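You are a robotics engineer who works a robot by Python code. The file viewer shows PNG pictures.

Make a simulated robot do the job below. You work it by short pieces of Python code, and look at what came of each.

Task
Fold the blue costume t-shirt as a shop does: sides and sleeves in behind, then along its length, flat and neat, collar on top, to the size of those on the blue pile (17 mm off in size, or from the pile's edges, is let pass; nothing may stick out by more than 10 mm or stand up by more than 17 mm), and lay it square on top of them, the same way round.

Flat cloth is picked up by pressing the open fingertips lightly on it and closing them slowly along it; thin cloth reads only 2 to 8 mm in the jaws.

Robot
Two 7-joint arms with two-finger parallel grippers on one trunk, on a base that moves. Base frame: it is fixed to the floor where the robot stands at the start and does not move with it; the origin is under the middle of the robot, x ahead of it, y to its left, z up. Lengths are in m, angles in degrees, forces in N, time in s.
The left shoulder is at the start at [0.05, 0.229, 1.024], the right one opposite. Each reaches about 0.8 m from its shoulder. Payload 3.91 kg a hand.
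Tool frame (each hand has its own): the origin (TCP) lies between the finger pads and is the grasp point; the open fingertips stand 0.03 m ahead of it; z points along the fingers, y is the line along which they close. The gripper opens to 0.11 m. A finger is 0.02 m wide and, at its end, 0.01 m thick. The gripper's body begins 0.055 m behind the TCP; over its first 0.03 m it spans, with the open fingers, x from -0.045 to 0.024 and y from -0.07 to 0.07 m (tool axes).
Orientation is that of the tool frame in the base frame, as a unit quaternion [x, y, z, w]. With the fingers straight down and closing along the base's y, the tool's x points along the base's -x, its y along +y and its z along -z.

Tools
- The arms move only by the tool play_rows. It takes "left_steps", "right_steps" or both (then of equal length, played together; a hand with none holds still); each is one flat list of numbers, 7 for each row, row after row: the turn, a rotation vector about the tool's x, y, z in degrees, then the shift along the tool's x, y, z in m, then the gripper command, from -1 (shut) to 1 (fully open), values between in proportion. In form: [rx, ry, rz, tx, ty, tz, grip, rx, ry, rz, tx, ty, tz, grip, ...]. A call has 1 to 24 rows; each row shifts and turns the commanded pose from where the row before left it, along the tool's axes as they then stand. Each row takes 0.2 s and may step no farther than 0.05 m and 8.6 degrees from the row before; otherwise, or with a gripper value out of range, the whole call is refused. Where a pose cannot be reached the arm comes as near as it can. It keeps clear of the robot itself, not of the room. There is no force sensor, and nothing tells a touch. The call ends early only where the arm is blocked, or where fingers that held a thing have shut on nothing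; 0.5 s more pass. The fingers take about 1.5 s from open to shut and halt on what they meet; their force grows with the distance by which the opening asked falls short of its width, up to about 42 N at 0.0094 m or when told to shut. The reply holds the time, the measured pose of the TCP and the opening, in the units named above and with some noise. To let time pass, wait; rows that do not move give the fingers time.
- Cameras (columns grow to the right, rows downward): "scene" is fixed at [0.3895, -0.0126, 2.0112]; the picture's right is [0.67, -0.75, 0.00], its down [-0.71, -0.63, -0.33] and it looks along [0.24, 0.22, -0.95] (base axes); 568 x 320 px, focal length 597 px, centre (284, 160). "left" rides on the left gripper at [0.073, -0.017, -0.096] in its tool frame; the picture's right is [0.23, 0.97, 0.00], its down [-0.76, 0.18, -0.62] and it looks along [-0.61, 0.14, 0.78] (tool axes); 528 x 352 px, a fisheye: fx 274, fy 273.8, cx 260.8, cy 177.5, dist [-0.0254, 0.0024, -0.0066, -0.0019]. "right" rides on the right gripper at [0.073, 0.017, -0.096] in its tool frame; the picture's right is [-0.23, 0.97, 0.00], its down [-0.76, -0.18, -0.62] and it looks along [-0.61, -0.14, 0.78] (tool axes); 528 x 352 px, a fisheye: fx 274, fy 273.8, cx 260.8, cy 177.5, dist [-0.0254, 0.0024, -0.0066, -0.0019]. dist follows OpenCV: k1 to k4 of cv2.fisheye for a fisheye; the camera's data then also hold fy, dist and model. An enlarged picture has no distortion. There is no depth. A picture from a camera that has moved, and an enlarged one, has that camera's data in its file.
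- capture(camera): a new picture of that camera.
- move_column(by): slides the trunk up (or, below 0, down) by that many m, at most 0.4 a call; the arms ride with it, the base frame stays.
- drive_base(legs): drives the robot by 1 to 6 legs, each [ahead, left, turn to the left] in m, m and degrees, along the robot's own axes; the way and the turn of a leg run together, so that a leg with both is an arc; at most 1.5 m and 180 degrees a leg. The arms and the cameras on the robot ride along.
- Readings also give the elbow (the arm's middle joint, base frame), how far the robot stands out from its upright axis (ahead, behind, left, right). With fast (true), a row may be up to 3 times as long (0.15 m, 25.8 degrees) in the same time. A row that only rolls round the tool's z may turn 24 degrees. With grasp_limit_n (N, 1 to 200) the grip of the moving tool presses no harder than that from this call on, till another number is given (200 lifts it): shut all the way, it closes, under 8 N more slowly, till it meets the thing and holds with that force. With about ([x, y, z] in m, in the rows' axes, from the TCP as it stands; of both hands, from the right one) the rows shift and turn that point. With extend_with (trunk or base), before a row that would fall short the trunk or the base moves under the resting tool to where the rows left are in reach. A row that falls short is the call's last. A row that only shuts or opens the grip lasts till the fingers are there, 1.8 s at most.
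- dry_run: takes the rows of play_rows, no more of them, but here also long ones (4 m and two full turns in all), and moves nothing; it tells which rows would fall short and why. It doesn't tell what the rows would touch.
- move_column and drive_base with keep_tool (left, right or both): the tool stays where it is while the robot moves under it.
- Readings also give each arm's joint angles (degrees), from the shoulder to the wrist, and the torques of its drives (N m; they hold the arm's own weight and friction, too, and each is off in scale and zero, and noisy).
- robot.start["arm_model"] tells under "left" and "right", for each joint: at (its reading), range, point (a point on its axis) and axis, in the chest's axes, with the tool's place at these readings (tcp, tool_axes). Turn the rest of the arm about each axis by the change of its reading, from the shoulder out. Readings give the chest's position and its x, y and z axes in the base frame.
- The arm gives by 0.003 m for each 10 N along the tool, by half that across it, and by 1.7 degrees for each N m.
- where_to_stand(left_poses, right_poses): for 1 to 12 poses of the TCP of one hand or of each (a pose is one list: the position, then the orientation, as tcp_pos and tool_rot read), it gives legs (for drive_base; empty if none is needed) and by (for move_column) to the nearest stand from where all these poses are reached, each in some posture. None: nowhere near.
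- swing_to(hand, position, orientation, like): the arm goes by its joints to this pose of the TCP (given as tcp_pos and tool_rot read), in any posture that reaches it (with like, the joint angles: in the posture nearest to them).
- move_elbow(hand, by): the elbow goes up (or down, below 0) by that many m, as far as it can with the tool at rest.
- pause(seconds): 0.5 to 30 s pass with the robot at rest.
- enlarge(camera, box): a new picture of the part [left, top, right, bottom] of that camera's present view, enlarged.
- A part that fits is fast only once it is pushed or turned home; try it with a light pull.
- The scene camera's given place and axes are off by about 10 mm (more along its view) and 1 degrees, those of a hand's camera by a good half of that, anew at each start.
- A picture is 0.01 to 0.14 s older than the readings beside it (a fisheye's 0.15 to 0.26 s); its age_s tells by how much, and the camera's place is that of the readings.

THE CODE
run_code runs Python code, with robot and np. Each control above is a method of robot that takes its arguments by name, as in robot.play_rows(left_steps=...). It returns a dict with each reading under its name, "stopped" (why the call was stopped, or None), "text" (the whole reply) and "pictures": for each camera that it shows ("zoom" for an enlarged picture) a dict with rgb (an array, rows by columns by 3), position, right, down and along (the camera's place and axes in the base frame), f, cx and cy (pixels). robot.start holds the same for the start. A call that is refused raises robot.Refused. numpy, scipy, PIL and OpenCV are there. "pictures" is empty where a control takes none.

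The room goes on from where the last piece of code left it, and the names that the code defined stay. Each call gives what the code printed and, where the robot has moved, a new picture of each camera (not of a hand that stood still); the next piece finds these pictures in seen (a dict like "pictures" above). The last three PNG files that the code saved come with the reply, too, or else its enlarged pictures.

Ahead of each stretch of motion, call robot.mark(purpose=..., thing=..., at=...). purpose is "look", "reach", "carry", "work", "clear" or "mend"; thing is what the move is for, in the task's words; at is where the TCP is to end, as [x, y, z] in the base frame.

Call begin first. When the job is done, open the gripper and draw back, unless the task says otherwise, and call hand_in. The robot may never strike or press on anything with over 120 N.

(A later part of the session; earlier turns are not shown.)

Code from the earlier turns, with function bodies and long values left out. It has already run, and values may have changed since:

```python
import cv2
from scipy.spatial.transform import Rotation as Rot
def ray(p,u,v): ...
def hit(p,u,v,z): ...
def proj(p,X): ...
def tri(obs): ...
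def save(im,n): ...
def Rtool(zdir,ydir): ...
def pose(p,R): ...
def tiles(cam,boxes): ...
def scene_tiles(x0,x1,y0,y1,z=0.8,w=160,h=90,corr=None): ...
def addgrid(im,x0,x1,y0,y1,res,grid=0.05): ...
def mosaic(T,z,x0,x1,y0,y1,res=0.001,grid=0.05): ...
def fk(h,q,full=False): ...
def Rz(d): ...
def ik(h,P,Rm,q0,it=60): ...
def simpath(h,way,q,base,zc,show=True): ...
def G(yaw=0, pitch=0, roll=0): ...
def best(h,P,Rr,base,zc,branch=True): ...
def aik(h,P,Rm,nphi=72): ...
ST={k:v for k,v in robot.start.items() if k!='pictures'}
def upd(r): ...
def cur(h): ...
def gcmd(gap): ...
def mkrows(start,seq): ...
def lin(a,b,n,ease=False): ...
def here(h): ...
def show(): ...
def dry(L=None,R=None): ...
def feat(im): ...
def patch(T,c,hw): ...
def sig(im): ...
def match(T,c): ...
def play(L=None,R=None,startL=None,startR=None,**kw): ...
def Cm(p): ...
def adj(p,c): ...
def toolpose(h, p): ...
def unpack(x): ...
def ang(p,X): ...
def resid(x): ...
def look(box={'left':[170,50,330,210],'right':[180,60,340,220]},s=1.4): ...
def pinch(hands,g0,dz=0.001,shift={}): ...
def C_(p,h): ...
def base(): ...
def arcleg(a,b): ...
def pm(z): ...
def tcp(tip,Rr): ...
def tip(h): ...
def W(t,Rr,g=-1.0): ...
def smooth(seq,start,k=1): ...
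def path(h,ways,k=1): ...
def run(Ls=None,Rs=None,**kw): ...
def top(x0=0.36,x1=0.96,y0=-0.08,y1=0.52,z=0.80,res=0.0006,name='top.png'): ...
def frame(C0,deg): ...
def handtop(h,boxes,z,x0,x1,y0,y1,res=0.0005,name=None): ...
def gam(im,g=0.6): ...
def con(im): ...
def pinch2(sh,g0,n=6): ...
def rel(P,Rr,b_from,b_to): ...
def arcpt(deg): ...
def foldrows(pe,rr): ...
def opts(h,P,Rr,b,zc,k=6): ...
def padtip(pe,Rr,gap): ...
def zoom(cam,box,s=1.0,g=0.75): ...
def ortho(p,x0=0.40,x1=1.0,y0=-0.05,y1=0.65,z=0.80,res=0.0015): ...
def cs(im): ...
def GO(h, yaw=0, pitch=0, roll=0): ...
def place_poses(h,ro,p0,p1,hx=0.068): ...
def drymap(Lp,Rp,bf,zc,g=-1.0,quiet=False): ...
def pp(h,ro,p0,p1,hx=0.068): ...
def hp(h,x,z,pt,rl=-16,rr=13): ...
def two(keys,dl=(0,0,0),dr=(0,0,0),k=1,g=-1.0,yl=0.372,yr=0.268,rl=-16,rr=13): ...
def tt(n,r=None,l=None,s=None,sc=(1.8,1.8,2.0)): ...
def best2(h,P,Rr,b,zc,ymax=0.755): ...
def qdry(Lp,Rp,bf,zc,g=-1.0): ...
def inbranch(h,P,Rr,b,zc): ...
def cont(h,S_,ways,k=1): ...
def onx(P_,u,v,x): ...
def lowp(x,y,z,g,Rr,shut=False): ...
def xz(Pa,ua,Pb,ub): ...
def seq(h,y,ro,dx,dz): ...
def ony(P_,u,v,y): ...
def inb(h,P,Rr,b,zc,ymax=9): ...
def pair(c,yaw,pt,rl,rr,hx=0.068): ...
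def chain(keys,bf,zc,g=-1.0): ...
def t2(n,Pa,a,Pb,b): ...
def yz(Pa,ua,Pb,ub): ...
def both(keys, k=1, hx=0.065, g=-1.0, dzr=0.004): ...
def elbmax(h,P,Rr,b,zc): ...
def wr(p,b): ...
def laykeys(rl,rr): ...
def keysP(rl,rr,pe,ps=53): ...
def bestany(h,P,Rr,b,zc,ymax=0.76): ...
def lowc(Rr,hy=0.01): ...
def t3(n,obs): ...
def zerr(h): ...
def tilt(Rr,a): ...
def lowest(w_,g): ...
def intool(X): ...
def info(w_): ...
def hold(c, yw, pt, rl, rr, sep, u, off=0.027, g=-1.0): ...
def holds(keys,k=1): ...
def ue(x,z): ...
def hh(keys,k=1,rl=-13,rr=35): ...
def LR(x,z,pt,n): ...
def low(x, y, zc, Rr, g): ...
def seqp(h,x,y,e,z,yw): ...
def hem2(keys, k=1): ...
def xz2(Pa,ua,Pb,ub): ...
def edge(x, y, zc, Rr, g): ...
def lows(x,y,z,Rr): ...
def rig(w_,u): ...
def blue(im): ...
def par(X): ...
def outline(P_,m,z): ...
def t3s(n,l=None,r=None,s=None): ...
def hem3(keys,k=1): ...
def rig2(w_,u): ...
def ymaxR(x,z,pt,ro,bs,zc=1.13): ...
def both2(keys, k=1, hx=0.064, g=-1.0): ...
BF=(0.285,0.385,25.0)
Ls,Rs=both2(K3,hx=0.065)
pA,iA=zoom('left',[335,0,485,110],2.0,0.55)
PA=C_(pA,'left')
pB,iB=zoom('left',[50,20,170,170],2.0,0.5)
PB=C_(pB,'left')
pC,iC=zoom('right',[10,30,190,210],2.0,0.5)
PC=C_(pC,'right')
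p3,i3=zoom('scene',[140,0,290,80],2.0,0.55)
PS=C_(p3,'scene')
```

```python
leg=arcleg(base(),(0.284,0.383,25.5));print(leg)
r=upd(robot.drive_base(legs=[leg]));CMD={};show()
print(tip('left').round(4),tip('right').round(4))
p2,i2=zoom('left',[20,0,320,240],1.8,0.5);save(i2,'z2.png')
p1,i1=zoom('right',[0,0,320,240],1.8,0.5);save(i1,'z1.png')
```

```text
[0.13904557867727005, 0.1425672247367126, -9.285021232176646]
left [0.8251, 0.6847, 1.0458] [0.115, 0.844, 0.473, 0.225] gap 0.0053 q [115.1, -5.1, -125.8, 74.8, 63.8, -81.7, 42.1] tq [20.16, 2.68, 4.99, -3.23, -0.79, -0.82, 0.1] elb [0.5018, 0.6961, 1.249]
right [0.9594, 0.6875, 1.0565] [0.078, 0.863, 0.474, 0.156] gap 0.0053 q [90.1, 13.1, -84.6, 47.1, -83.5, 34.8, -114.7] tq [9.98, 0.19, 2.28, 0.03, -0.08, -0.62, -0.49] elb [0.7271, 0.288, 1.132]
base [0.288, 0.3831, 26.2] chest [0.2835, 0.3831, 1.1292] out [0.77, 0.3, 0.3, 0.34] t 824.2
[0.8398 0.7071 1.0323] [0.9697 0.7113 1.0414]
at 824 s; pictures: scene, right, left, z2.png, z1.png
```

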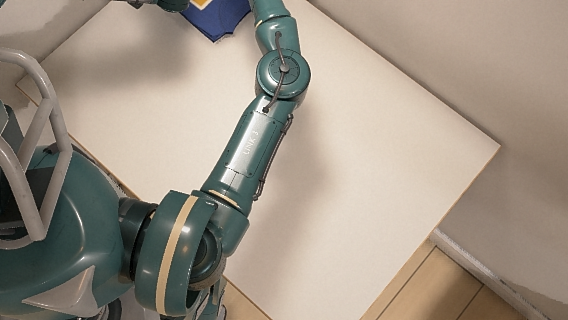

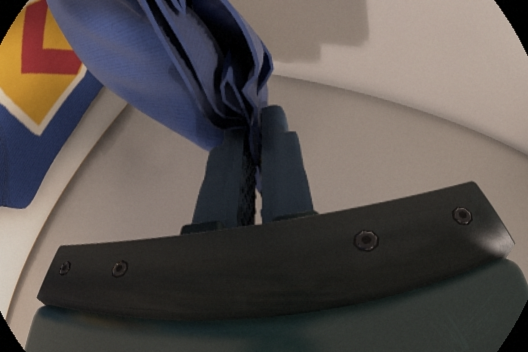

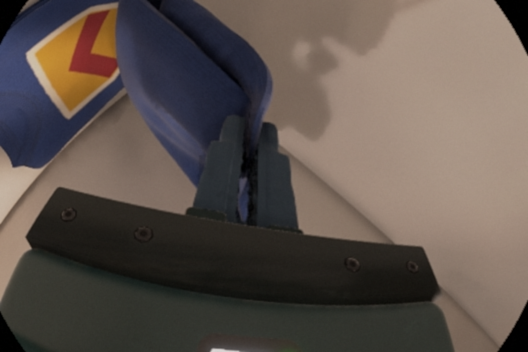

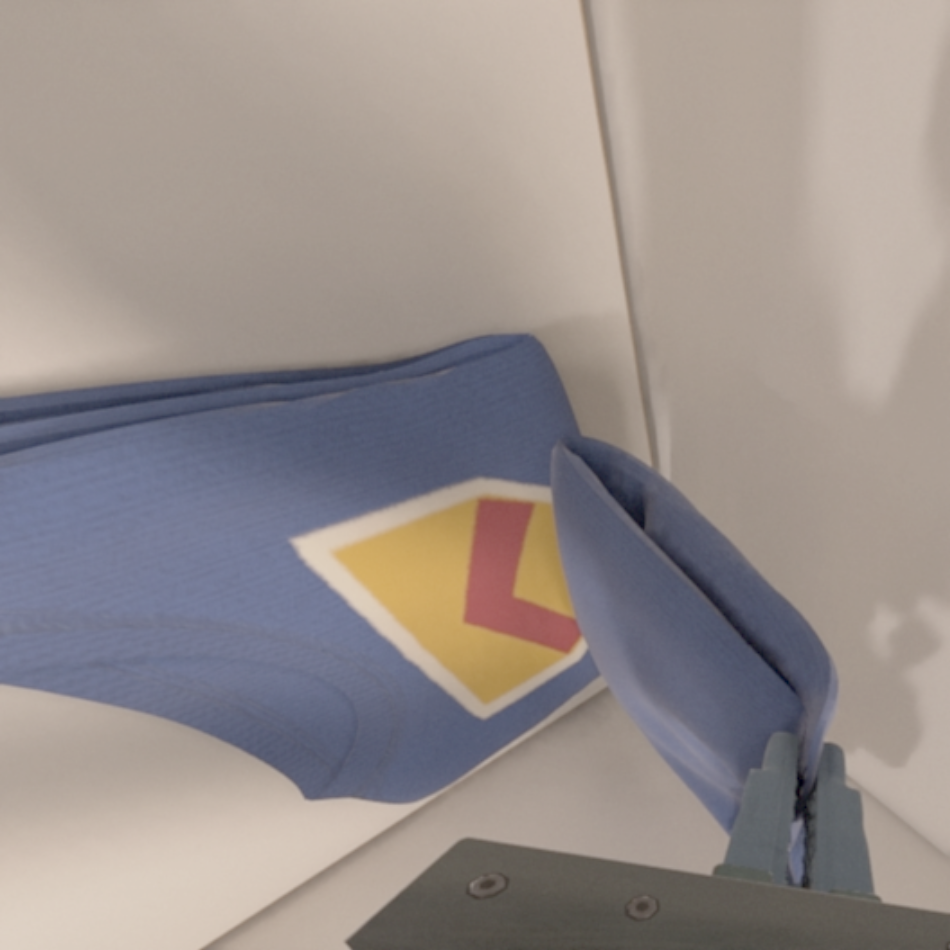

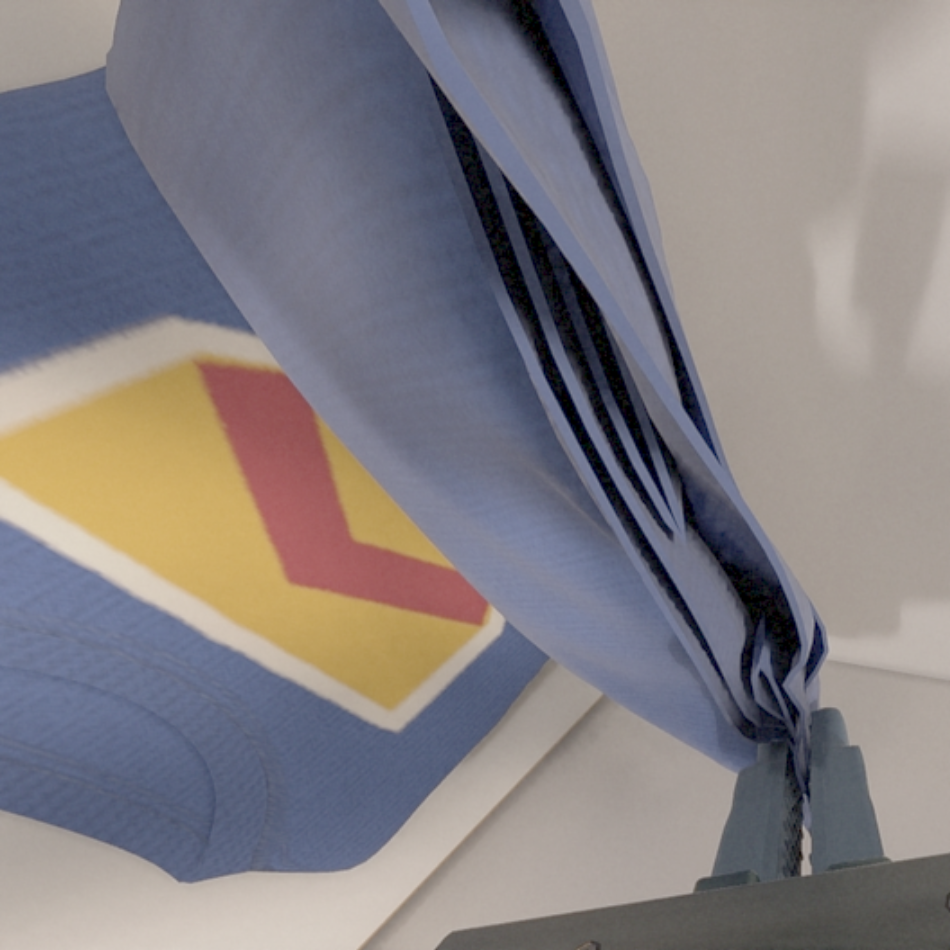

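```python
P1=C_(p1,'right');P2=C_(p2,'left')
t3('packet corner',[(P2,(562,441),1.8),(P1,(108,62),1.8)])
for x in (0.805,0.812,0.82): print(x,onx(P2,562/1.8,441/1.8,x),onx(P2,600/1.8,440/1.8,x),onx(P2,700/1.8,520/1.8,x),onx(P2,835/1.8,680/1.8,x))
t3('pile fold corner',[(P2,(530,336),1.8),(PA,(778,128),2)])
t3('shield',[(PA,(355,755),2),(P2,(483,718),1.8),(P1,(397,732),1.8),(PC,(905,729),2)])
t3('shield2',[(PA,(286,590),2),(P2,(290,541),1.8)])
t3('chev',[(PA,(403,623),2),(P2,(466,622),1.8),(P1,(288,582),1.8)])
t3('tip far',[(PA,(146,849),2),(P2,(307,799),1.8),(P1,(180,882),1.8)])
print(hit(P2,575/1.8,425/1.8,0.828),hit(P2,545/1.8,355/1.8,0.828))
```

```text
packet corner [0.8221 0.7403 0.8697] [array([-0.8,  0.2]), array([ 1.2, -0.9])]
0.805 [0.805  0.7245 0.8998] [0.805  0.7359 0.9047] [0.805  0.7353 0.9534] [0.805  0.7173 1.0286]
0.812 [0.812  0.7312 0.8875] [0.812  0.7435 0.8928] [0.812  0.7429 0.9452] [0.812  0.7235 1.026 ]
0.82 [0.82   0.7389 0.8735] [0.82   0.7522 0.8791] [0.82   0.7516 0.9358] [0.82   0.7306 1.0231]
pile fold corner [0.8101 0.7635 0.8308] [array([0.6, 0. ]), array([-1.2,  0.5])]
shield [0.9716 0.6496 0.8278] [array([1.7, 0.2]), array([2.1, 1.8]), array([ 1.7, -0.9]), array([-5.7, -1.1])]
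shield2 [0.8488 0.643  0.8312] [array([ 1.9, -1.8]), array([-1.8,  1.3])]
chev [0.9103 0.6763 0.8234] [array([ 1.7, -1.6]), array([-1.1,  1.2]), array([ 0.2, -0.4])]
tip far [0.9663 0.555  0.818 ] [array([-1. ,  0.3]), array([0.1, 1.2]), array([ 1.7, -2.5])]
[0.84159702 0.77320405 0.828     ] [0.81715759 0.76859438 0.828     ]
at 824 s; pictures: none, as the robot has not moved
```

```python
def simlay(keys,Bw=1.5e-4,mu=0.9,yE=0.776,zT=0.836,Lp=0.173,N=14,rad=0.006,dt=2e-4,snap=None):
    ds=Lp/N;g=9.81;m=np.full(N+1,ds);m[-1]*=0.5;B=Bw*g;ks=0.25*ds/dt**2*0.5
    y,z,pt=keys[0][:3];X=np.array([[y+0.03*min(1,i/5),z-i*ds*0.97] for i in range(N+1)]);V=np.zeros_like(X);anc=X.copy();kc=0.2*ds/dt**2*0.3
    out=[];prev=np.array(keys[0][:3],float)
    for kk in keys:
        T_=kk[3];n=int(T_/dt);tg=np.array(kk[:3],float)
        for it in range(n):
            c=prev+(tg-prev)*min(1,it/n*1.15);a=np.radians(c[2]);f=np.array([np.sin(a),-np.cos(a)])
            X[0]=c[:2];P=np.vstack([X[0]-f*ds,X]);E=np.diff(P,axis=0);l=np.hypot(E[:,0],E[:,1]);t=E/l[:,None];F=np.zeros_like(P)
            fs=(ks*(l-ds))[:,None]*t;F[:-1]+=fs;F[1:]-=fs
            th=np.arctan2(t[:-1,0]*t[1:,1]-t[:-1,1]*t[1:,0],(t[:-1]*t[1:]).sum(1));M=B*th/ds;M[0]*=2;nn=np.stack([-t[:,1],t[:,0]],1)/l[:,None]
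            F[2:]-=M[:,None]*nn[1:];F[1:-1]+=M[:,None]*(nn[1:]+nn[:-1]);F[:-2]-=M[:,None]*nn[:-1]
            F=F[1:];F[:,1]-=m*g
            q=X-[yE-0.004,zT-0.004];o=np.maximum(q,0);do=np.hypot(o[:,0],o[:,1]);dist=do+np.minimum(q.max(1),0)-0.004-rad
            nr=np.where(do[:,None]>1e-9,o/np.maximum(do,1e-9)[:,None],[0,1.]);dt2=X[:,1]-0.7965-rad;tb=dt2<dist;dist=np.where(tb,dt2,dist);nr[tb]=[0,1]
            fn=np.maximum(-dist,0)*kc;tn=np.stack([nr[:,1],-nr[:,0]],1);sl=((X-anc)*tn).sum(1);lim=np.where(tb,0.2,mu)*fn/kc;s2=np.clip(sl,-lim,lim);anc=X-s2[:,None]*tn
            F+=fn[:,None]*nr-(kc*s2)[:,None]*tn
            V+=dt*(F/m[:,None]-14*V);V[1:]-=0.01*(V[1:]-V[:-1]);V[0]=0;X+=dt*V
        prev=tg;out.append(X.copy())
    return out
import time
t0=time.time()
for Bw in (0.7e-4,1.5e-4,2.5e-4):
    o=simlay([(0.707,1.033,58,0.9)],Bw,dt=2e-4);print(Bw,o[-1][-1]-[0.707,1.033])
print(time.time()-t0)
```

```text
7e-05 [ 0.02181622 -0.16845222]
0.00015 [ 0.03599689 -0.16522486]
0.00025 [ 0.05030659 -0.16156382]
1.0266215801239014
at 824 s; pictures: none, as the robot has not moved
```

```python
def plot(o,name=None,yE=0.776):
    im=np.full((300,300,3),255,np.uint8);f=lambda p:(int((p[0]-0.55)*1000),int((1.06-p[1])*1000))
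    cv2.rectangle(im,f((0.556,0.836)),f((yE,0.7965)),(200,200,255),-1);cv2.line(im,f((0.836,0.79)),f((0.836,1.05)),(0,0,0),1)
    for i,X in enumerate(o): cv2.polylines(im,[np.array([f(p) for p in X])],False,(int(255*i/len(o)),0,int(255-255*i/len(o))),1,cv2.LINE_AA)
    return im
paths={
'A':[(0.755,1.03,62,0.6),(0.755,0.992,62,0.6),(0.736,0.988,62,0.4),(0.70,0.968,60,0.6),(0.668,0.94,58,0.6),(0.642,0.91,58,0.6),(0.624,0.88,58,0.6),(0.616,0.86,58,0.5),(0.608,0.855,58,0.5)],
'B':[(0.755,1.03,62,0.6),(0.755,0.992,62,0.6),(0.736,0.982,62,0.4),(0.705,0.955,60,0.6),(0.675,0.925,58,0.6),(0.65,0.897,58,0.6),(0.632,0.873,58,0.6),(0.622,0.858,58,0.5),(0.608,0.855,58,0.5)],
'C':[(0.755,1.03,62,0.6),(0.755,0.985,62,0.6),(0.736,0.975,62,0.4),(0.705,0.95,60,0.6),(0.68,0.922,58,0.6),(0.655,0.894,58,0.6),(0.637,0.872,58,0.6),(0.626,0.858,58,0.5),(0.608,0.855,58,0.5)]}
rows=[]
for nm,ks_ in paths.items():
    ims=[]
    for Bw,mu in ((1.5e-4,1.0),(1.5e-4,0.4),(0.8e-4,1.0),(0.8e-4,0.4)):
        o=simlay(ks_,Bw,mu);print(nm,Bw,mu,[tuple(X[-1].round(3).tolist()) for X in o[1:]]);ims.append(plot(o))
    rows.append(np.hstack(ims))
save(np.vstack(rows),'sim.png')
```

```text
A 0.00015 1.0 [(0.795, 0.828), (0.782, 0.825), (0.789, 0.82), (0.797, 0.826), (0.795, 0.836), (0.789, 0.841), (0.786, 0.842), (0.779, 0.842)]
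A 0.00015 0.4 [(0.795, 0.828), (0.782, 0.825), (0.789, 0.82), (0.797, 0.826), (0.794, 0.838), (0.788, 0.841), (0.786, 0.842), (0.779, 0.842)]
A 8e-05 1.0 [(0.782, 0.825), (0.784, 0.824), (0.79, 0.821), (0.797, 0.83), (0.794, 0.838), (0.788, 0.841), (0.786, 0.842), (0.779, 0.842)]
A 8e-05 0.4 [(0.782, 0.825), (0.784, 0.824), (0.79, 0.821), (0.798, 0.829), (0.791, 0.84), (0.787, 0.841), (0.786, 0.842), (0.779, 0.842)]
B 0.00015 1.0 [(0.795, 0.828), (0.784, 0.82), (0.793, 0.807), (0.808, 0.814), (0.808, 0.831), (0.799, 0.841), (0.792, 0.841), (0.779, 0.842)]
B 0.00015 0.4 [(0.795, 0.828), (0.784, 0.82), (0.793, 0.807), (0.809, 0.815), (0.808, 0.833), (0.798, 0.841), (0.792, 0.841), (0.779, 0.842)]
B 8e-05 1.0 [(0.782, 0.825), (0.785, 0.818), (0.796, 0.81), (0.81, 0.826), (0.807, 0.831), (0.799, 0.84), (0.792, 0.841), (0.779, 0.842)]
B 8e-05 0.4 [(0.782, 0.825), (0.785, 0.818), (0.795, 0.808), (0.809, 0.816), (0.806, 0.833), (0.798, 0.84), (0.792, 0.841), (0.779, 0.842)]
C 0.00015 1.0 [(0.795, 0.821), (0.785, 0.813), (0.799, 0.805), (0.808, 0.806), (0.814, 0.825), (0.804, 0.839), (0.796, 0.841), (0.779, 0.842)]
C 0.00015 0.4 [(0.795, 0.821), (0.785, 0.813), (0.798, 0.805), (0.808, 0.806), (0.814, 0.828), (0.803, 0.839), (0.796, 0.841), (0.779, 0.842)]
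C 8e-05 1.0 [(0.783, 0.818), (0.787, 0.812), (0.8, 0.806), (0.807, 0.806), (0.813, 0.823), (0.803, 0.836), (0.796, 0.841), (0.779, 0.842)]
C 8e-05 0.4 [(0.783, 0.818), (0.787, 0.812), (0.8, 0.806), (0.807, 0.805), (0.813, 0.828), (0.803, 0.836), (0.796, 0.841), (0.779, 0.842)]
at 824 s; pictures: sim.png
```

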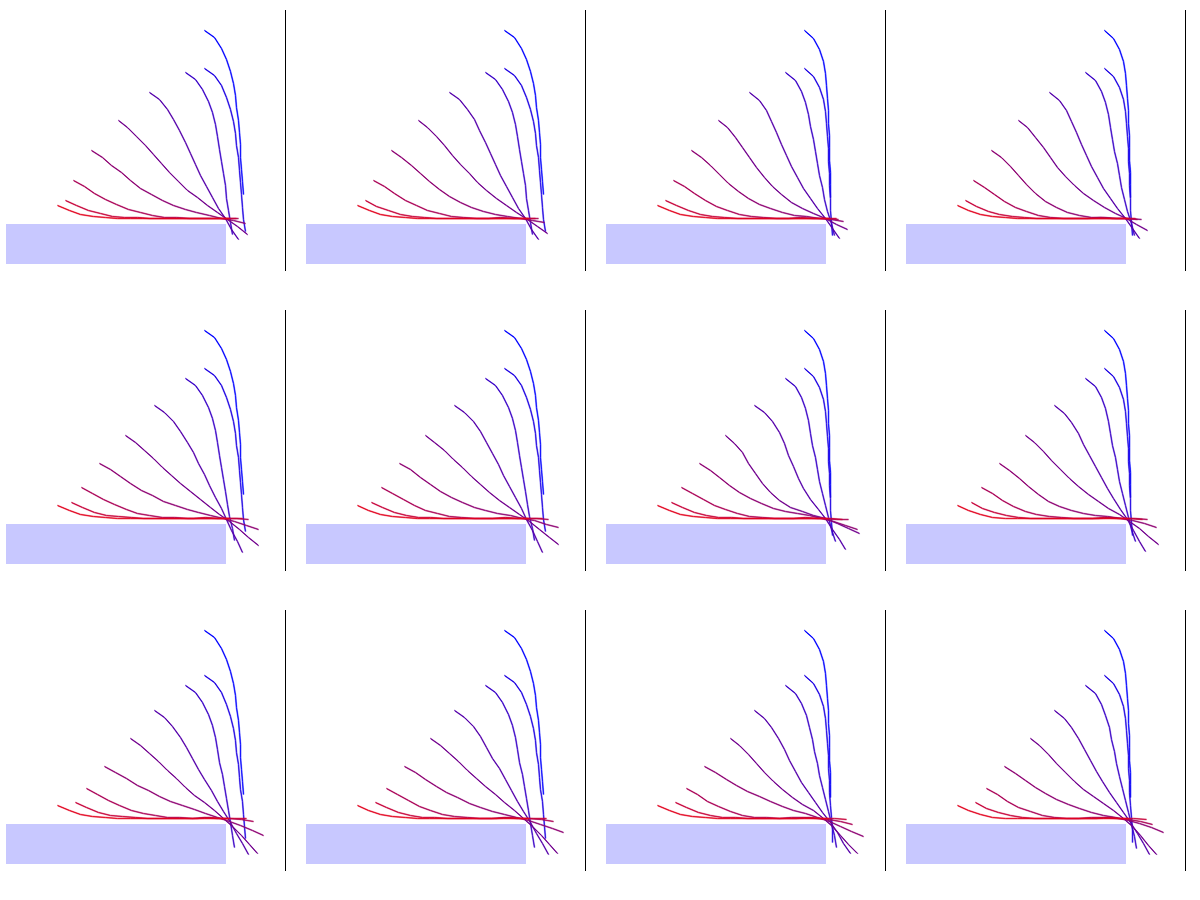

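```python
def lay(keys,k=1,hx=0.0645):
    K=[]
    for y,z,pt,rl,rr,n,sd in keys:
        K.append(((0.9085-(y-0.607)*0.035,y,z),92,pt,rl,rr,n,sd))
    return both2(K,k,hx)
Ls,Rs=lay([(0.757,1.025,64,-33,-26,6,0),(0.757,0.992,64,-33,-26,5,0)])
d=dry(Ls,Rs)
if 'every row' in d['text']:
    robot.mark(purpose='carry',thing='blue costume t-shirt (lay it on the blue pile)',at=[0.83,0.582,0.868])
    r=run(Ls,Rs);show();print(tip('left').round(4),tip('right').round(4))
    p2,i2=zoom('left',[0,0,300,220],1.8,0.5);save(i2,'z2.png')
    p1,i1=zoom('right',[0,0,320,240],1.8,0.5);save(i1,'z1.png')
```

```text
every row is in reach
left at [0.8221 0.7319 0.9986] err mm [-1.1  0.3 -2.1] deg [ 0.2 -0.2 -0.4] gap 0.0053 tq [21.78, 1.59, 6.41, -2.87, -1.1, -0.5, 0.04]
right at [0.9547 0.7335 1.0112] err mm [-0.7 -1.1  1.6] deg [-0.4  1.1  0.9] gap 0.0053 tq [10.2, -2.8, 1.18, 2.15, -0.03, -0.73, -0.41]
left [0.8221, 0.7319, 0.9986] [0.139, 0.814, 0.513, 0.235] gap 0.0053 q [107.1, 1.1, -127.0, 78.2, 48.0, -82.5, 44.1] tq [21.78, 1.59, 6.41, -2.87, -1.1, -0.5, 0.04] elb [0.502, 0.7341, 1.209]
right [0.9547, 0.7335, 1.0112] [0.103, 0.833, 0.517, 0.17] gap 0.0053 q [84.0, 4.8, -83.9, 38.2, -85.2, 23.5, -115.3] tq [10.2, -2.8, 1.18, 2.15, -0.03, -0.73, -0.41] elb [0.71, 0.33, 1.098]
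base [0.288, 0.3836, 26.2] chest [0.2836, 0.3835, 1.1284] out [0.78, 0.3, 0.3, 0.3] t 827.1
[0.8379 0.755  0.9877] [0.9664 0.7583 0.999 ]
at 827 s; pictures: scene, right, left, z2.png, z1.png
```

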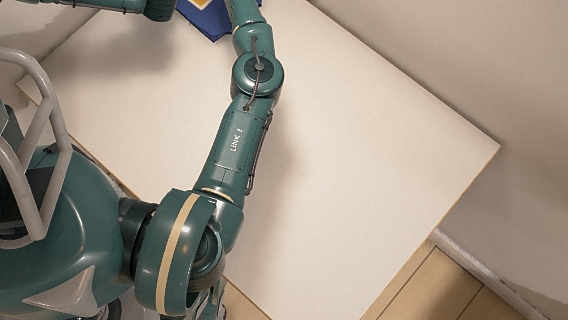

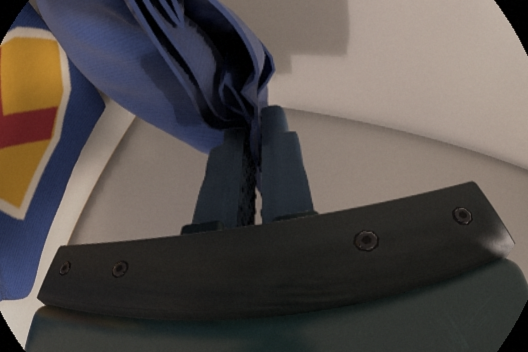

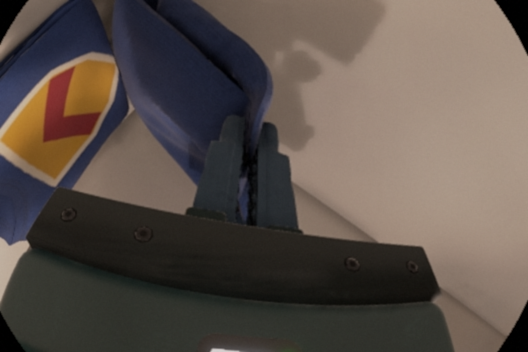

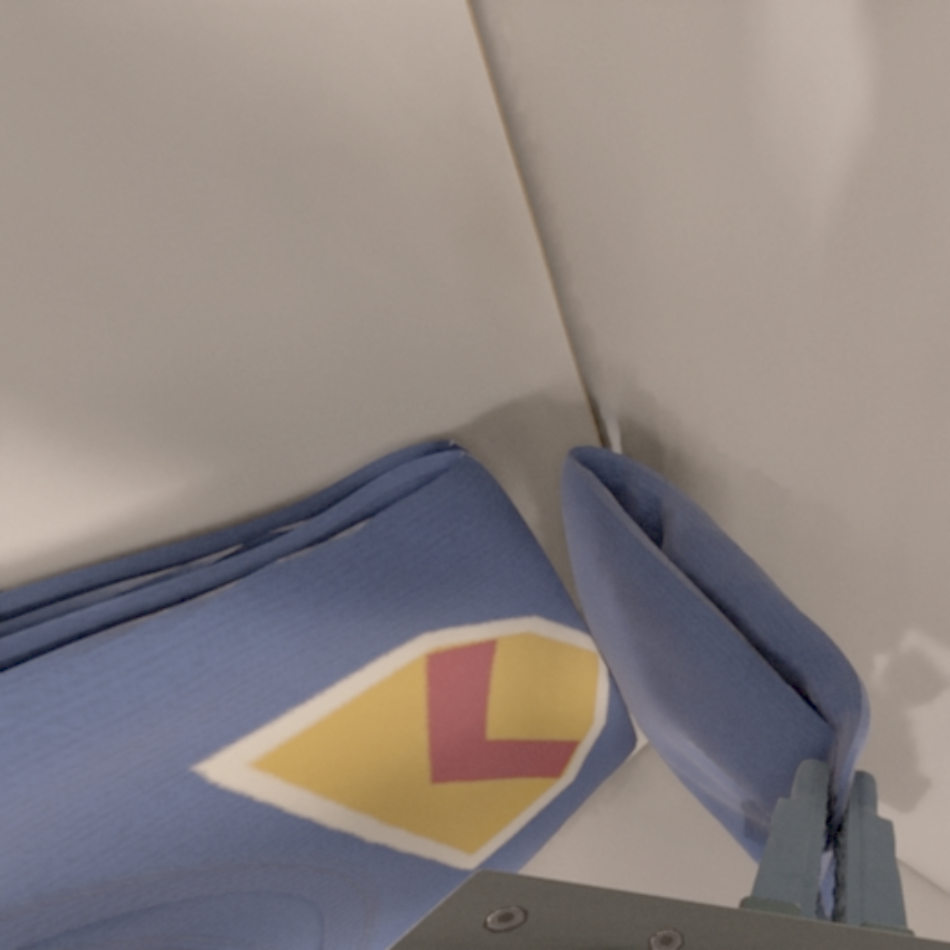

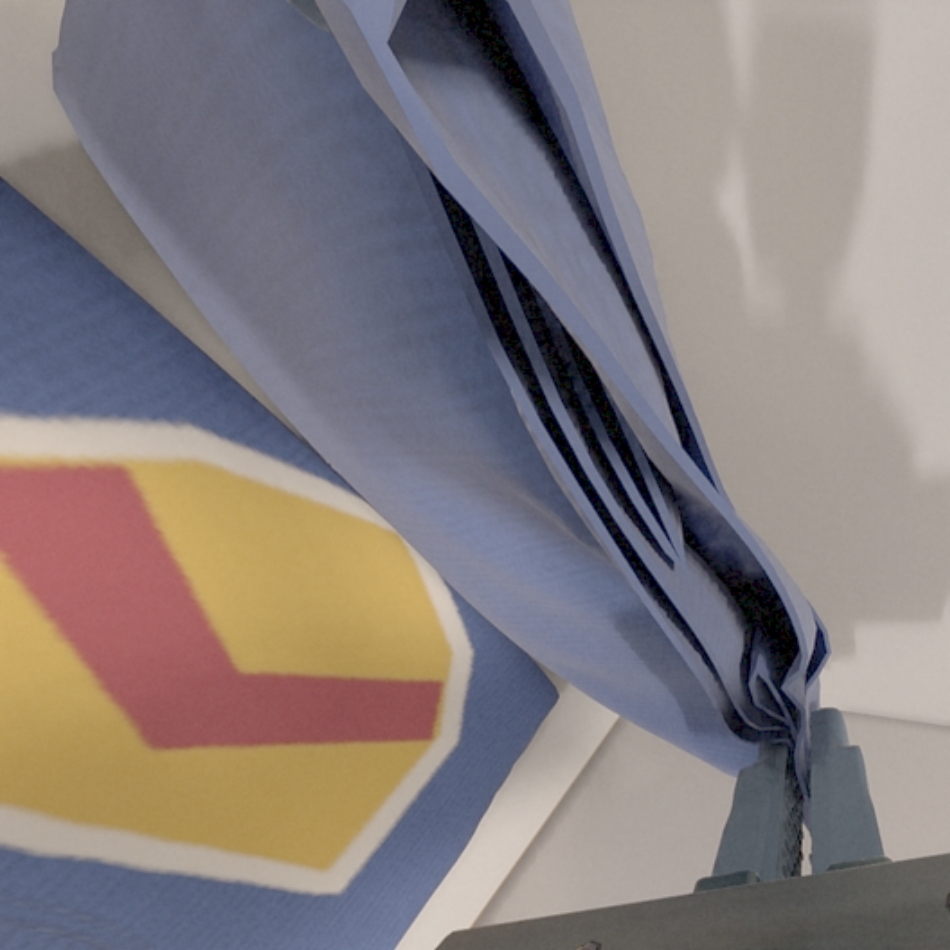

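```python
P1=C_(p1,'right');P2=C_(p2,'left')
t3('packet corner',[(P2,(575,452),1.8),(P1,(56,50),1.8)])
for u,v in ((2,180),(150,305),(300,440),(558,695),(490,800),(400,945)): print(hit(P1,u/1.8,v/1.8,0.826).round(4))
for u,v in ((465,452),(520,520),(580,615),(637,740)): print('L',hit(P2,u/1.8,v/1.8,0.826).round(4))
t3('pile far corner',[(P2,(637,740),1.8),(P1,(558,695),1.8)])
t3('chev',[(PA,(403,623),2),(P2,(432,782),1.8),(P1,(148,748),1.8)])
t3('table corner',[(P2,(648,742),1.8),(P1,(617,712),1.8)])
```

```text
packet corner [0.8224 0.8037 0.8296] [array([-0.1,  0. ]), array([ 0.2, -0.1])]
[0.8335 0.7742 0.826 ]
[0.8513 0.7767 0.826 ]
[0.8794 0.7784 0.826 ]
[0.9925 0.7746 0.826 ]
[0.9994 0.7058 0.826 ]
[1.0087 0.629  0.826 ]
L [0.8129 0.767  0.826 ]
L [0.8359 0.773  0.826 ]
L [0.8814 0.7779 0.826 ]
L [0.9857 0.7747 0.826 ]
pile far corner [0.9967 0.7779 0.8187] [array([-0.3,  0.1]), array([ 0.3, -0.3])]
chev [0.9121 0.675  0.8226] [array([-0.3,  0.4]), array([-0.9,  0.6]), array([ 1.7, -1.6])]
table corner [1.0535 0.8056 0.7919] [array([ 2.8, -1.2]), array([-2.6,  2.3])]
at 827 s; pictures: none, as the robot has not moved
```

```python
KA=[(0.739,0.987,63,-32,-25,3,0.2),(0.703,0.967,61,-31,-23,4,0.5),(0.671,0.939,59,-30,-21,4,0.7),(0.645,0.909,58,-29,-19,4,0.9)]
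Ls,Rs=lay(KA);d=dry(Ls,Rs)
if 'every row' in d['text']:
    r=run(Ls,Rs);show();print(tip('left').round(4),tip('right').round(4))
    p2,i2=zoom('left',[60,0,340,220],1.8,0.5);save(i2,'z2.png')
    p1,i1=zoom('right',[20,0,320,260],1.8,0.5);save(i1,'z1.png')
    p3,i3=zoom('scene',[140,0,290,80],2.0,0.55);save(i3,'z3.png')
```

```text
every row is in reach
left at [0.8286 0.6215 0.9208] err mm [-0.3 -0.6 -1.1] deg [ 0.3  0.3 -0.1] gap 0.0053 tq [20.22, 1.8, 5.5, -1.84, -0.66, -0.87, 0.11]
right at [0.9631 0.623  0.9292] err mm [0.3 2.2 0.7] deg [-0.5  0.6 -0.5] gap 0.0053 tq [9.7, 1.14, 2.49, 0.13, 0.05, -0.48, -0.45]
left [0.8286, 0.6215, 0.9208] [0.109, 0.848, 0.475, 0.209] gap 0.0053 q [91.4, -13.6, -118.3, 61.7, 46.5, -90.8, 44.5] tq [20.22, 1.8, 5.5, -1.84, -0.66, -0.87, 0.11] elb [0.5351, 0.6609, 1.1258]
right [0.9631, 0.623, 0.9292] [0.071, 0.866, 0.476, 0.134] gap 0.0053 q [75.6, 23.7, -81.8, 55.8, -79.7, 27.6, -127.4] tq [9.7, 1.14, 2.49, 0.13, 0.05, -0.48, -0.45] elb [0.73, 0.2279, 1.0591]
base [0.2881, 0.3836, 26.2] chest [0.2836, 0.3836, 1.1286] out [0.74, 0.3, 0.3, 0.4] t 830.7
[0.8423 0.6443 0.907 ] [0.9721 0.6472 0.9139]
at 831 s; pictures: scene, right, left, z2.png, z1.png, z3.png
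```

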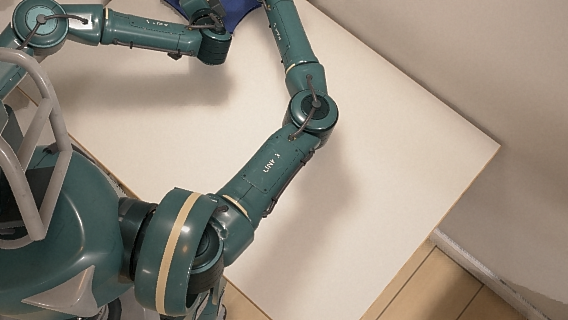

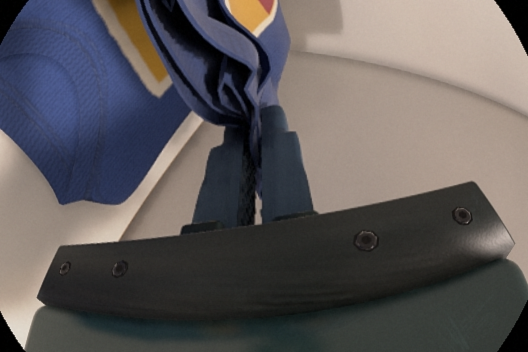

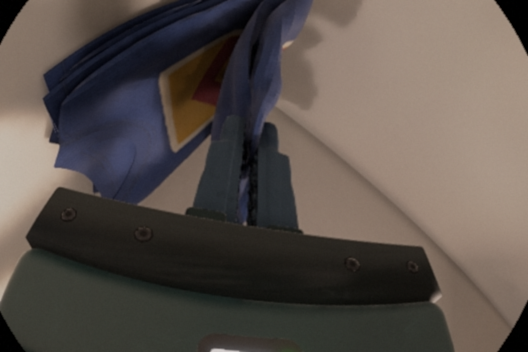

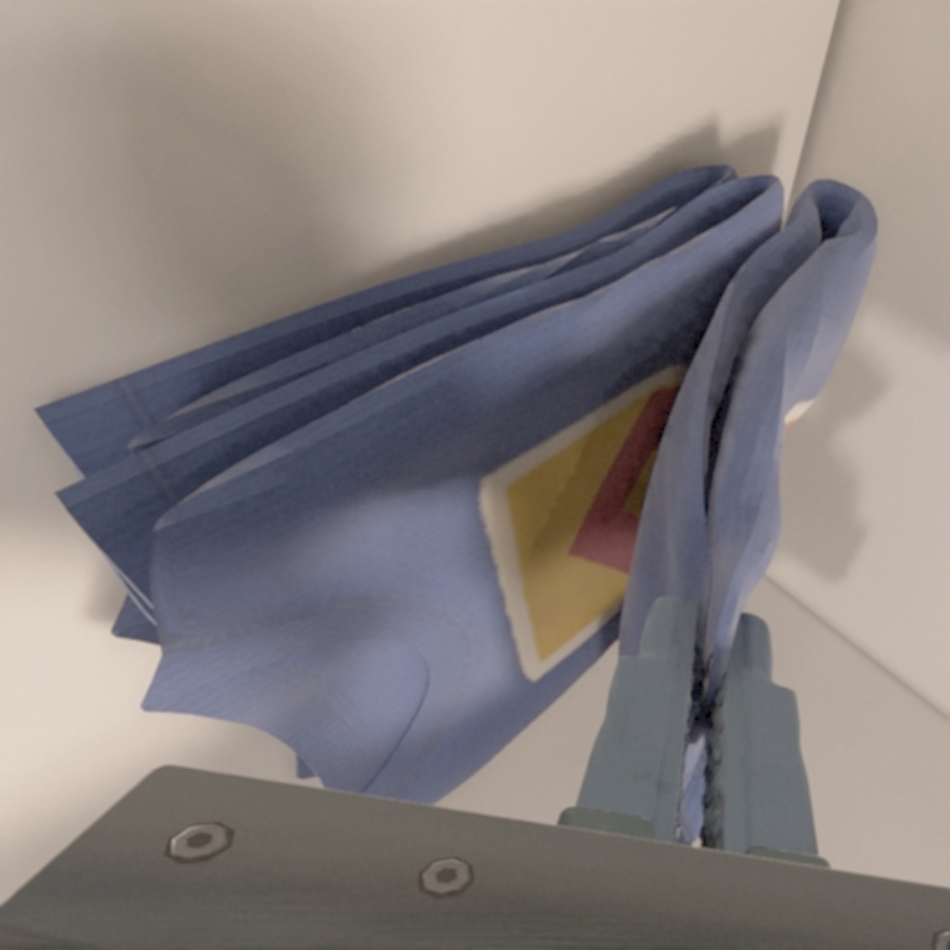

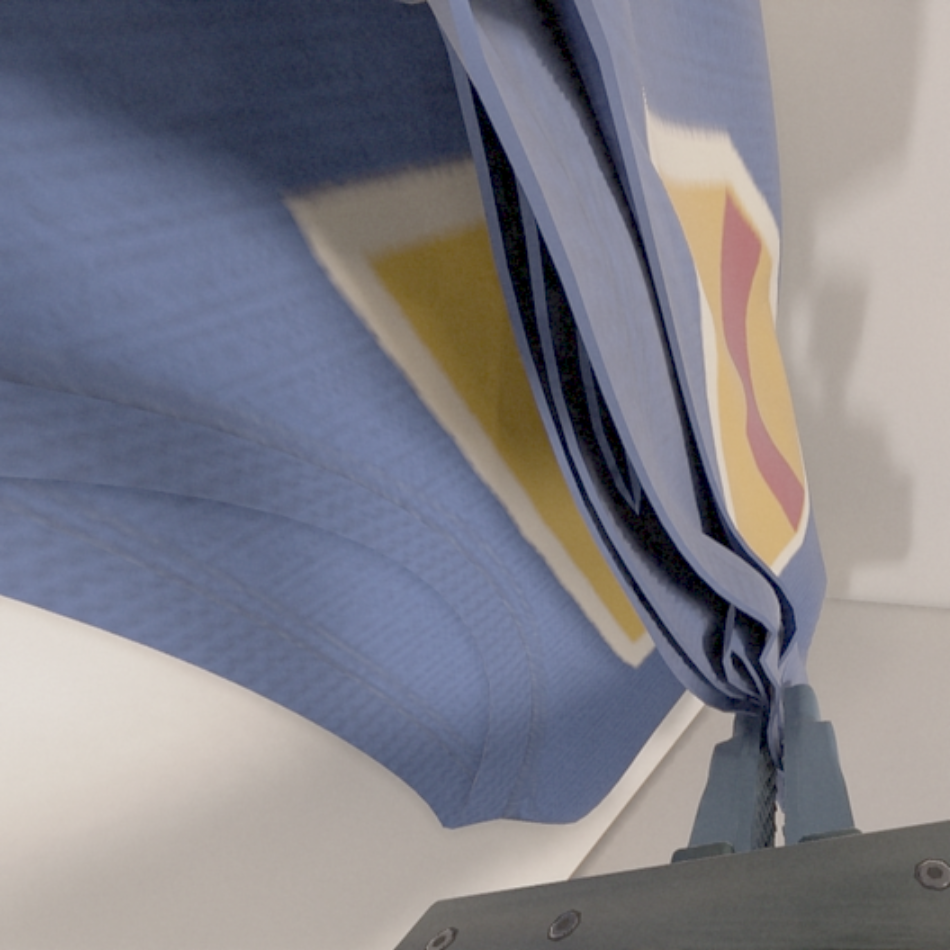

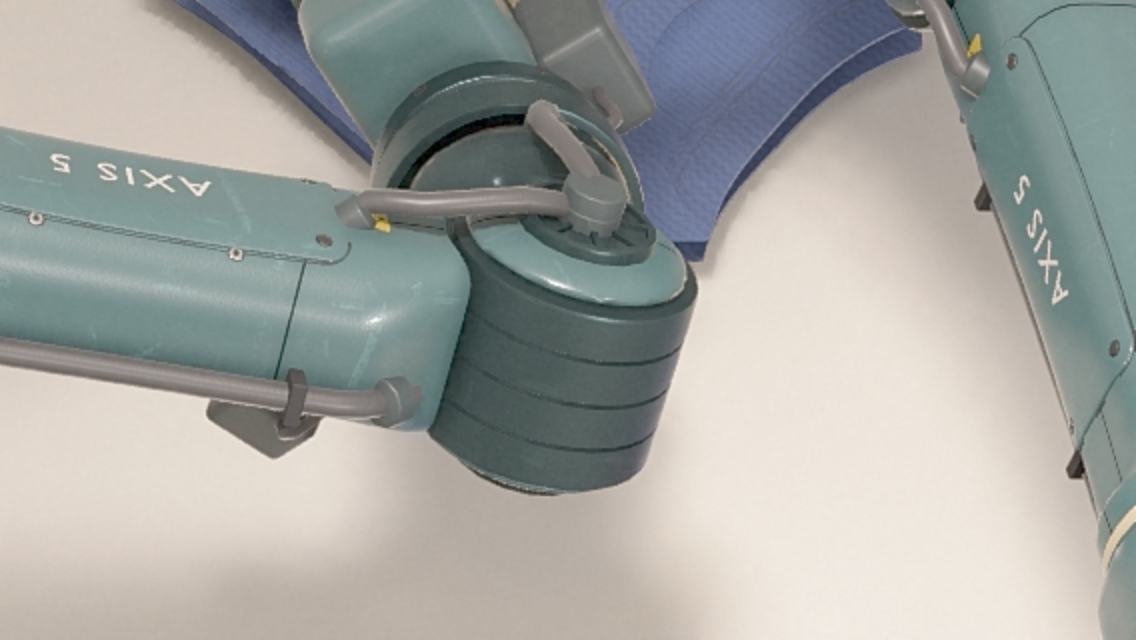

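```python
P1=C_(p1,'right');P2=C_(p2,'left')
for x in (0.808,0.815,0.822):
    print(x,'packet',onx(P2,845/1.8,184/1.8,x),onx(P2,800/1.8,200/1.8,x),onx(P2,875/1.8,215/1.8,x),'pile',onx(P2,772/1.8,178/1.8,x),onx(P2,725/1.8,168/1.8,x))
print('pile tip',hit(P2,143/1.8,710/1.8,0.820),'hem',hit(P2,56/1.8,494/1.8,0.816),'shoulder',hit(P2,157/1.8,527/1.8,0.826))
print('R: far tip',hit(P1,446/1.8,827/1.8,0.819),'shoulder',hit(P1,585/1.8,818/1.8,0.824))
```

```text
0.808 packet [0.808  0.7762 0.8466] [0.808  0.7555 0.8444] [0.808  0.7716 0.8606] pile [0.808  0.7565 0.8336] [0.808  0.7471 0.8238]
0.815 packet [0.815  0.7923 0.8394] [0.815  0.77   0.8369] [0.815  0.7874 0.8545] pile [0.815  0.7711 0.8253] [0.815  0.7609 0.8148]
0.822 packet [0.822  0.8084 0.8321] [0.822  0.7845 0.8295] [0.822  0.8031 0.8483] pile [0.822  0.7856 0.817 ] [0.822  0.7747 0.8058]
pile tip [0.86845248 0.55345565 0.82      ] hem [0.81900994 0.57312592 0.816     ] shoulder [0.82382277 0.58033715 0.826     ]
R: far tip [0.96922412 0.55686699 0.819     ] shoulder [1.01175615 0.58702625 0.824     ]
at 831 s; pictures: none, as the robot has not moved
```

```python
KB=[(0.627,0.880,58,-28,-18,4,1),(0.618,0.861,58,-28,-17,3,1),(0.615,0.856,58,-28,-17,2,1)]
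Ls,Rs=lay(KB,k=0,hx=0.064);d=dry(Ls,Rs)
if 'every row' in d['text']:
    r=run(Ls,Rs);show();print(tip('left').round(4),tip('right').round(4))
    p2,i2=zoom('left',[110,0,390,220],1.8,0.5);save(i2,'z2.png')
    p1,i1=zoom('right',[120,0,400,240],1.8,0.5);save(i1,'z1.png')
    p3,i3=zoom('scene',[140,0,290,80],2.0,0.55);save(i3,'z3.png')
```

```text
every row is in reach
left at [0.8302 0.5917 0.8703] err mm [-0.7 -0.4  0.3] deg [ 0.4  0.1 -0. ] gap 0.0053 tq [20.43, 0.56, 4.66, -1.37, -0.79, -0.77, 0.23]
right at [0.9645 0.5926 0.8761] err mm [0.2 2.3 1.4] deg [-0.5  0.6 -0.6] gap 0.0053 tq [8.17, 2.27, 1.8, 1.23, -0.16, -0.28, -0.56]
left [0.8302, 0.5917, 0.8703] [0.104, 0.849, 0.477, 0.202] gap 0.0053 q [79.6, -19.6, -114.5, 49.6, 36.8, -91.5, 42.2] tq [20.43, 0.56, 4.66, -1.37, -0.79, -0.77, 0.23] elb [0.533, 0.625, 1.0699]
right [0.9645, 0.5926, 0.8761] [0.063, 0.869, 0.477, 0.119] gap 0.0053 q [67.7, 25.5, -75.7, 53.7, -73.4, 28.7, -141.7] tq [8.17, 2.27, 1.8, 1.23, -0.16, -0.28, -0.56] elb [0.721, 0.2131, 1.025]
base [0.2881, 0.3836, 26.2] chest [0.2834, 0.3837, 1.1296] out [0.73, 0.3, 0.3, 0.41] t 833.1
[0.8435 0.6147 0.8564] [0.9725 0.617  0.8606]
at 833 s; pictures: scene, right, left, z2.png, z1.png, z3.png
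```

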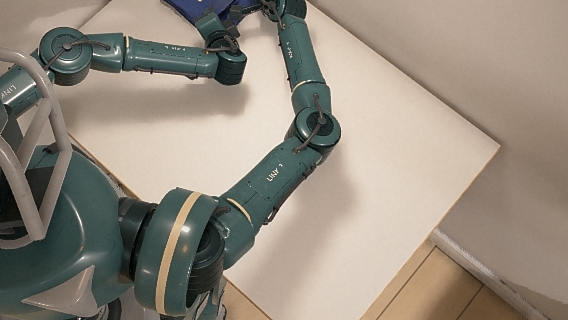

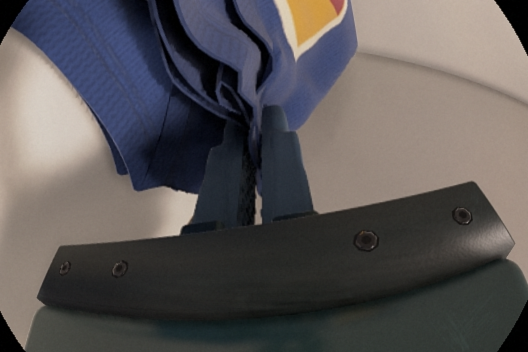

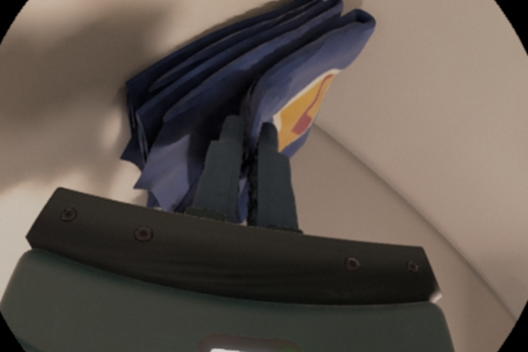

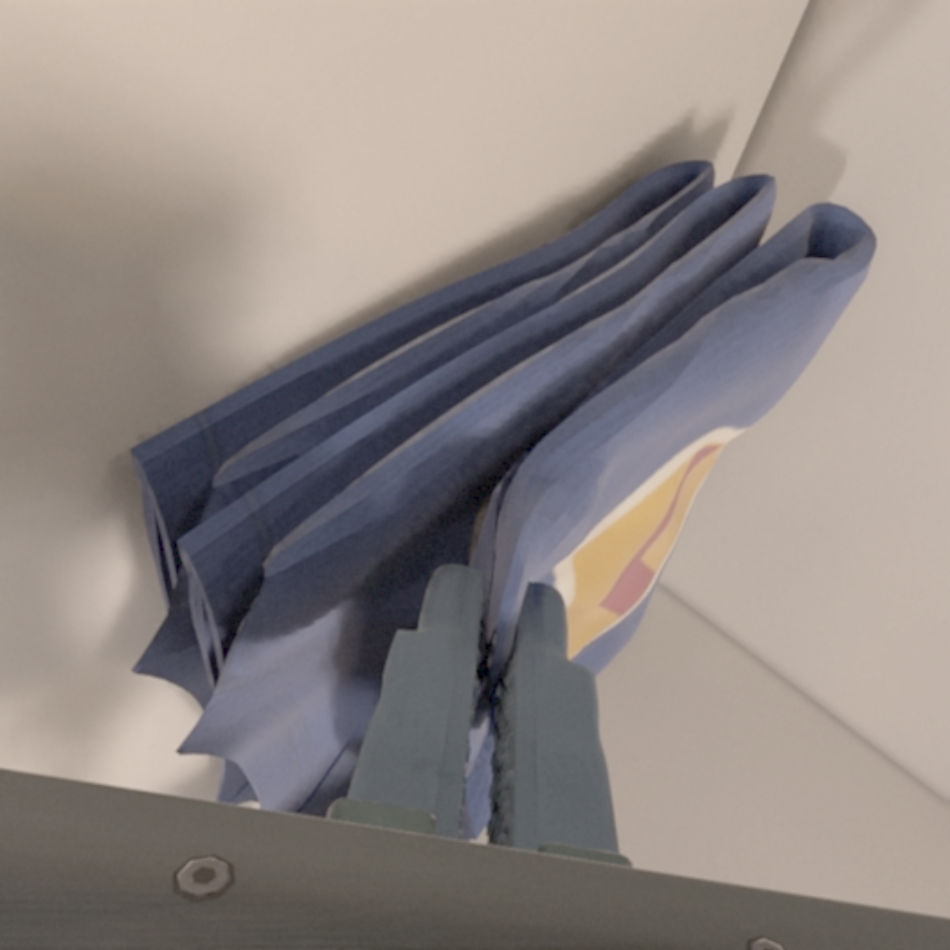

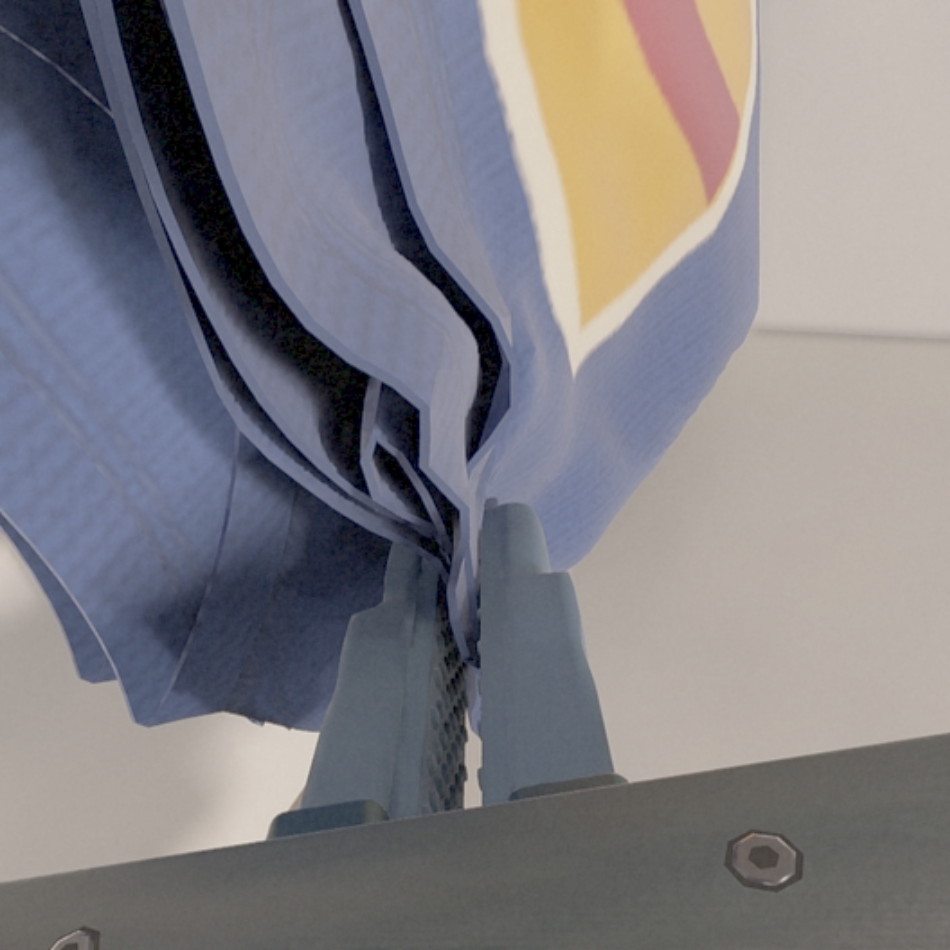

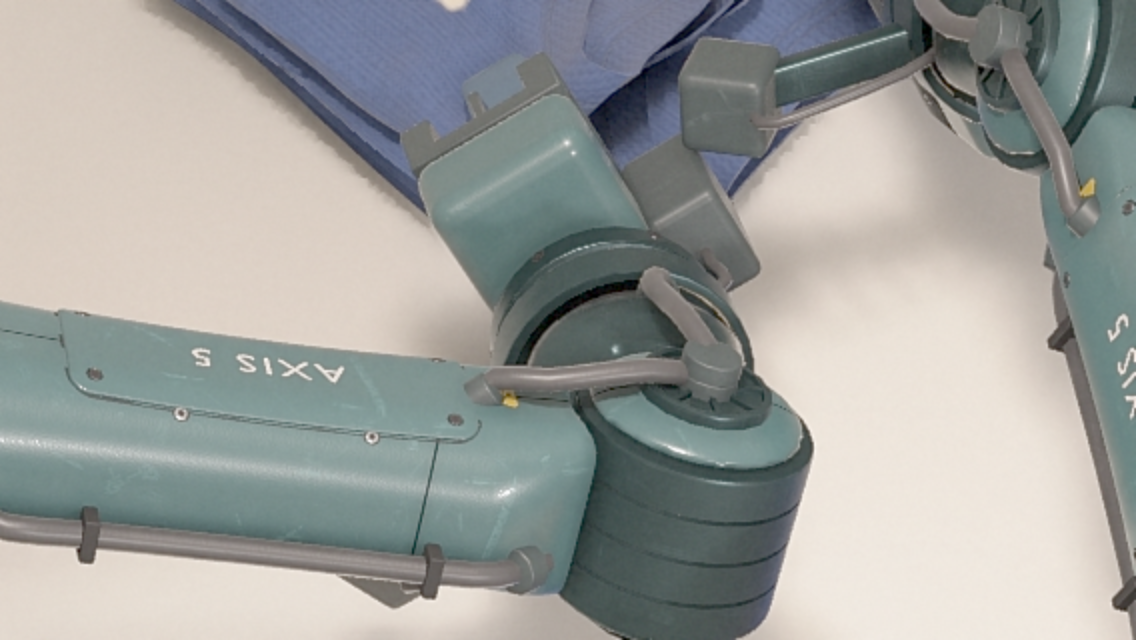

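```python
P2o=P2;P1=C_(p1,'right');P2=C_(p2,'left');PS=C_(p3,'scene')
t3('pile corner',[(P2,(768,178),1.8),(P2o,(772,178),1.8),(PA,(765,122),2)])
for x in (0.808,0.815,0.822):
    print(x,'packet',onx(P2,850/1.8,210/1.8,x),onx(P2,815/1.8,206/1.8,x),onx(P2,875/1.8,240/1.8,x),'pile',onx(P2,768/1.8,178/1.8,x),onx(P2,705/1.8,163/1.8,x))
p4,i4=zoom('scene',[160,0,215,40],2.0,0.5);save(i4,'z4.png');P4=C_(p4,'scene')
p5,i5=zoom('right',[300,0,390,90],1.8,0.5);save(i5,'z5.png')
for z in (0.845,): print(hit(P1,758/1.8,305/1.8,z),hit(P1,757/1.8,100/1.8,z),hit(P1,680/1.8,435/1.8,z))
```

```text
pile corner [0.8109 0.7628 0.829 ] [array([ 0.6, -4.3]), array([-1.4, -1.3]), array([1., 5.])]
0.808 packet [0.808  0.7623 0.8541] [0.808  0.7535 0.847 ] [0.808  0.7564 0.8648] pile [0.808  0.7518 0.8326] [0.808  0.74   0.8189]
0.815 packet [0.815  0.7803 0.8512] [0.815  0.7708 0.8435] [0.815  0.774  0.8628] pile [0.815 0.769 0.828] [0.815  0.7562 0.8133]
0.822 packet [0.822  0.7983 0.8483] [0.822  0.7881 0.8401] [0.822  0.7915 0.8608] pile [0.822  0.7862 0.8235] [0.822  0.7724 0.8076]
[1.06494339 0.88841668 0.845     ] [0.97503052 0.85402643 0.845     ] [1.06146585 0.78074968 0.845     ]
at 833 s; pictures: z4.png, z5.png
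```

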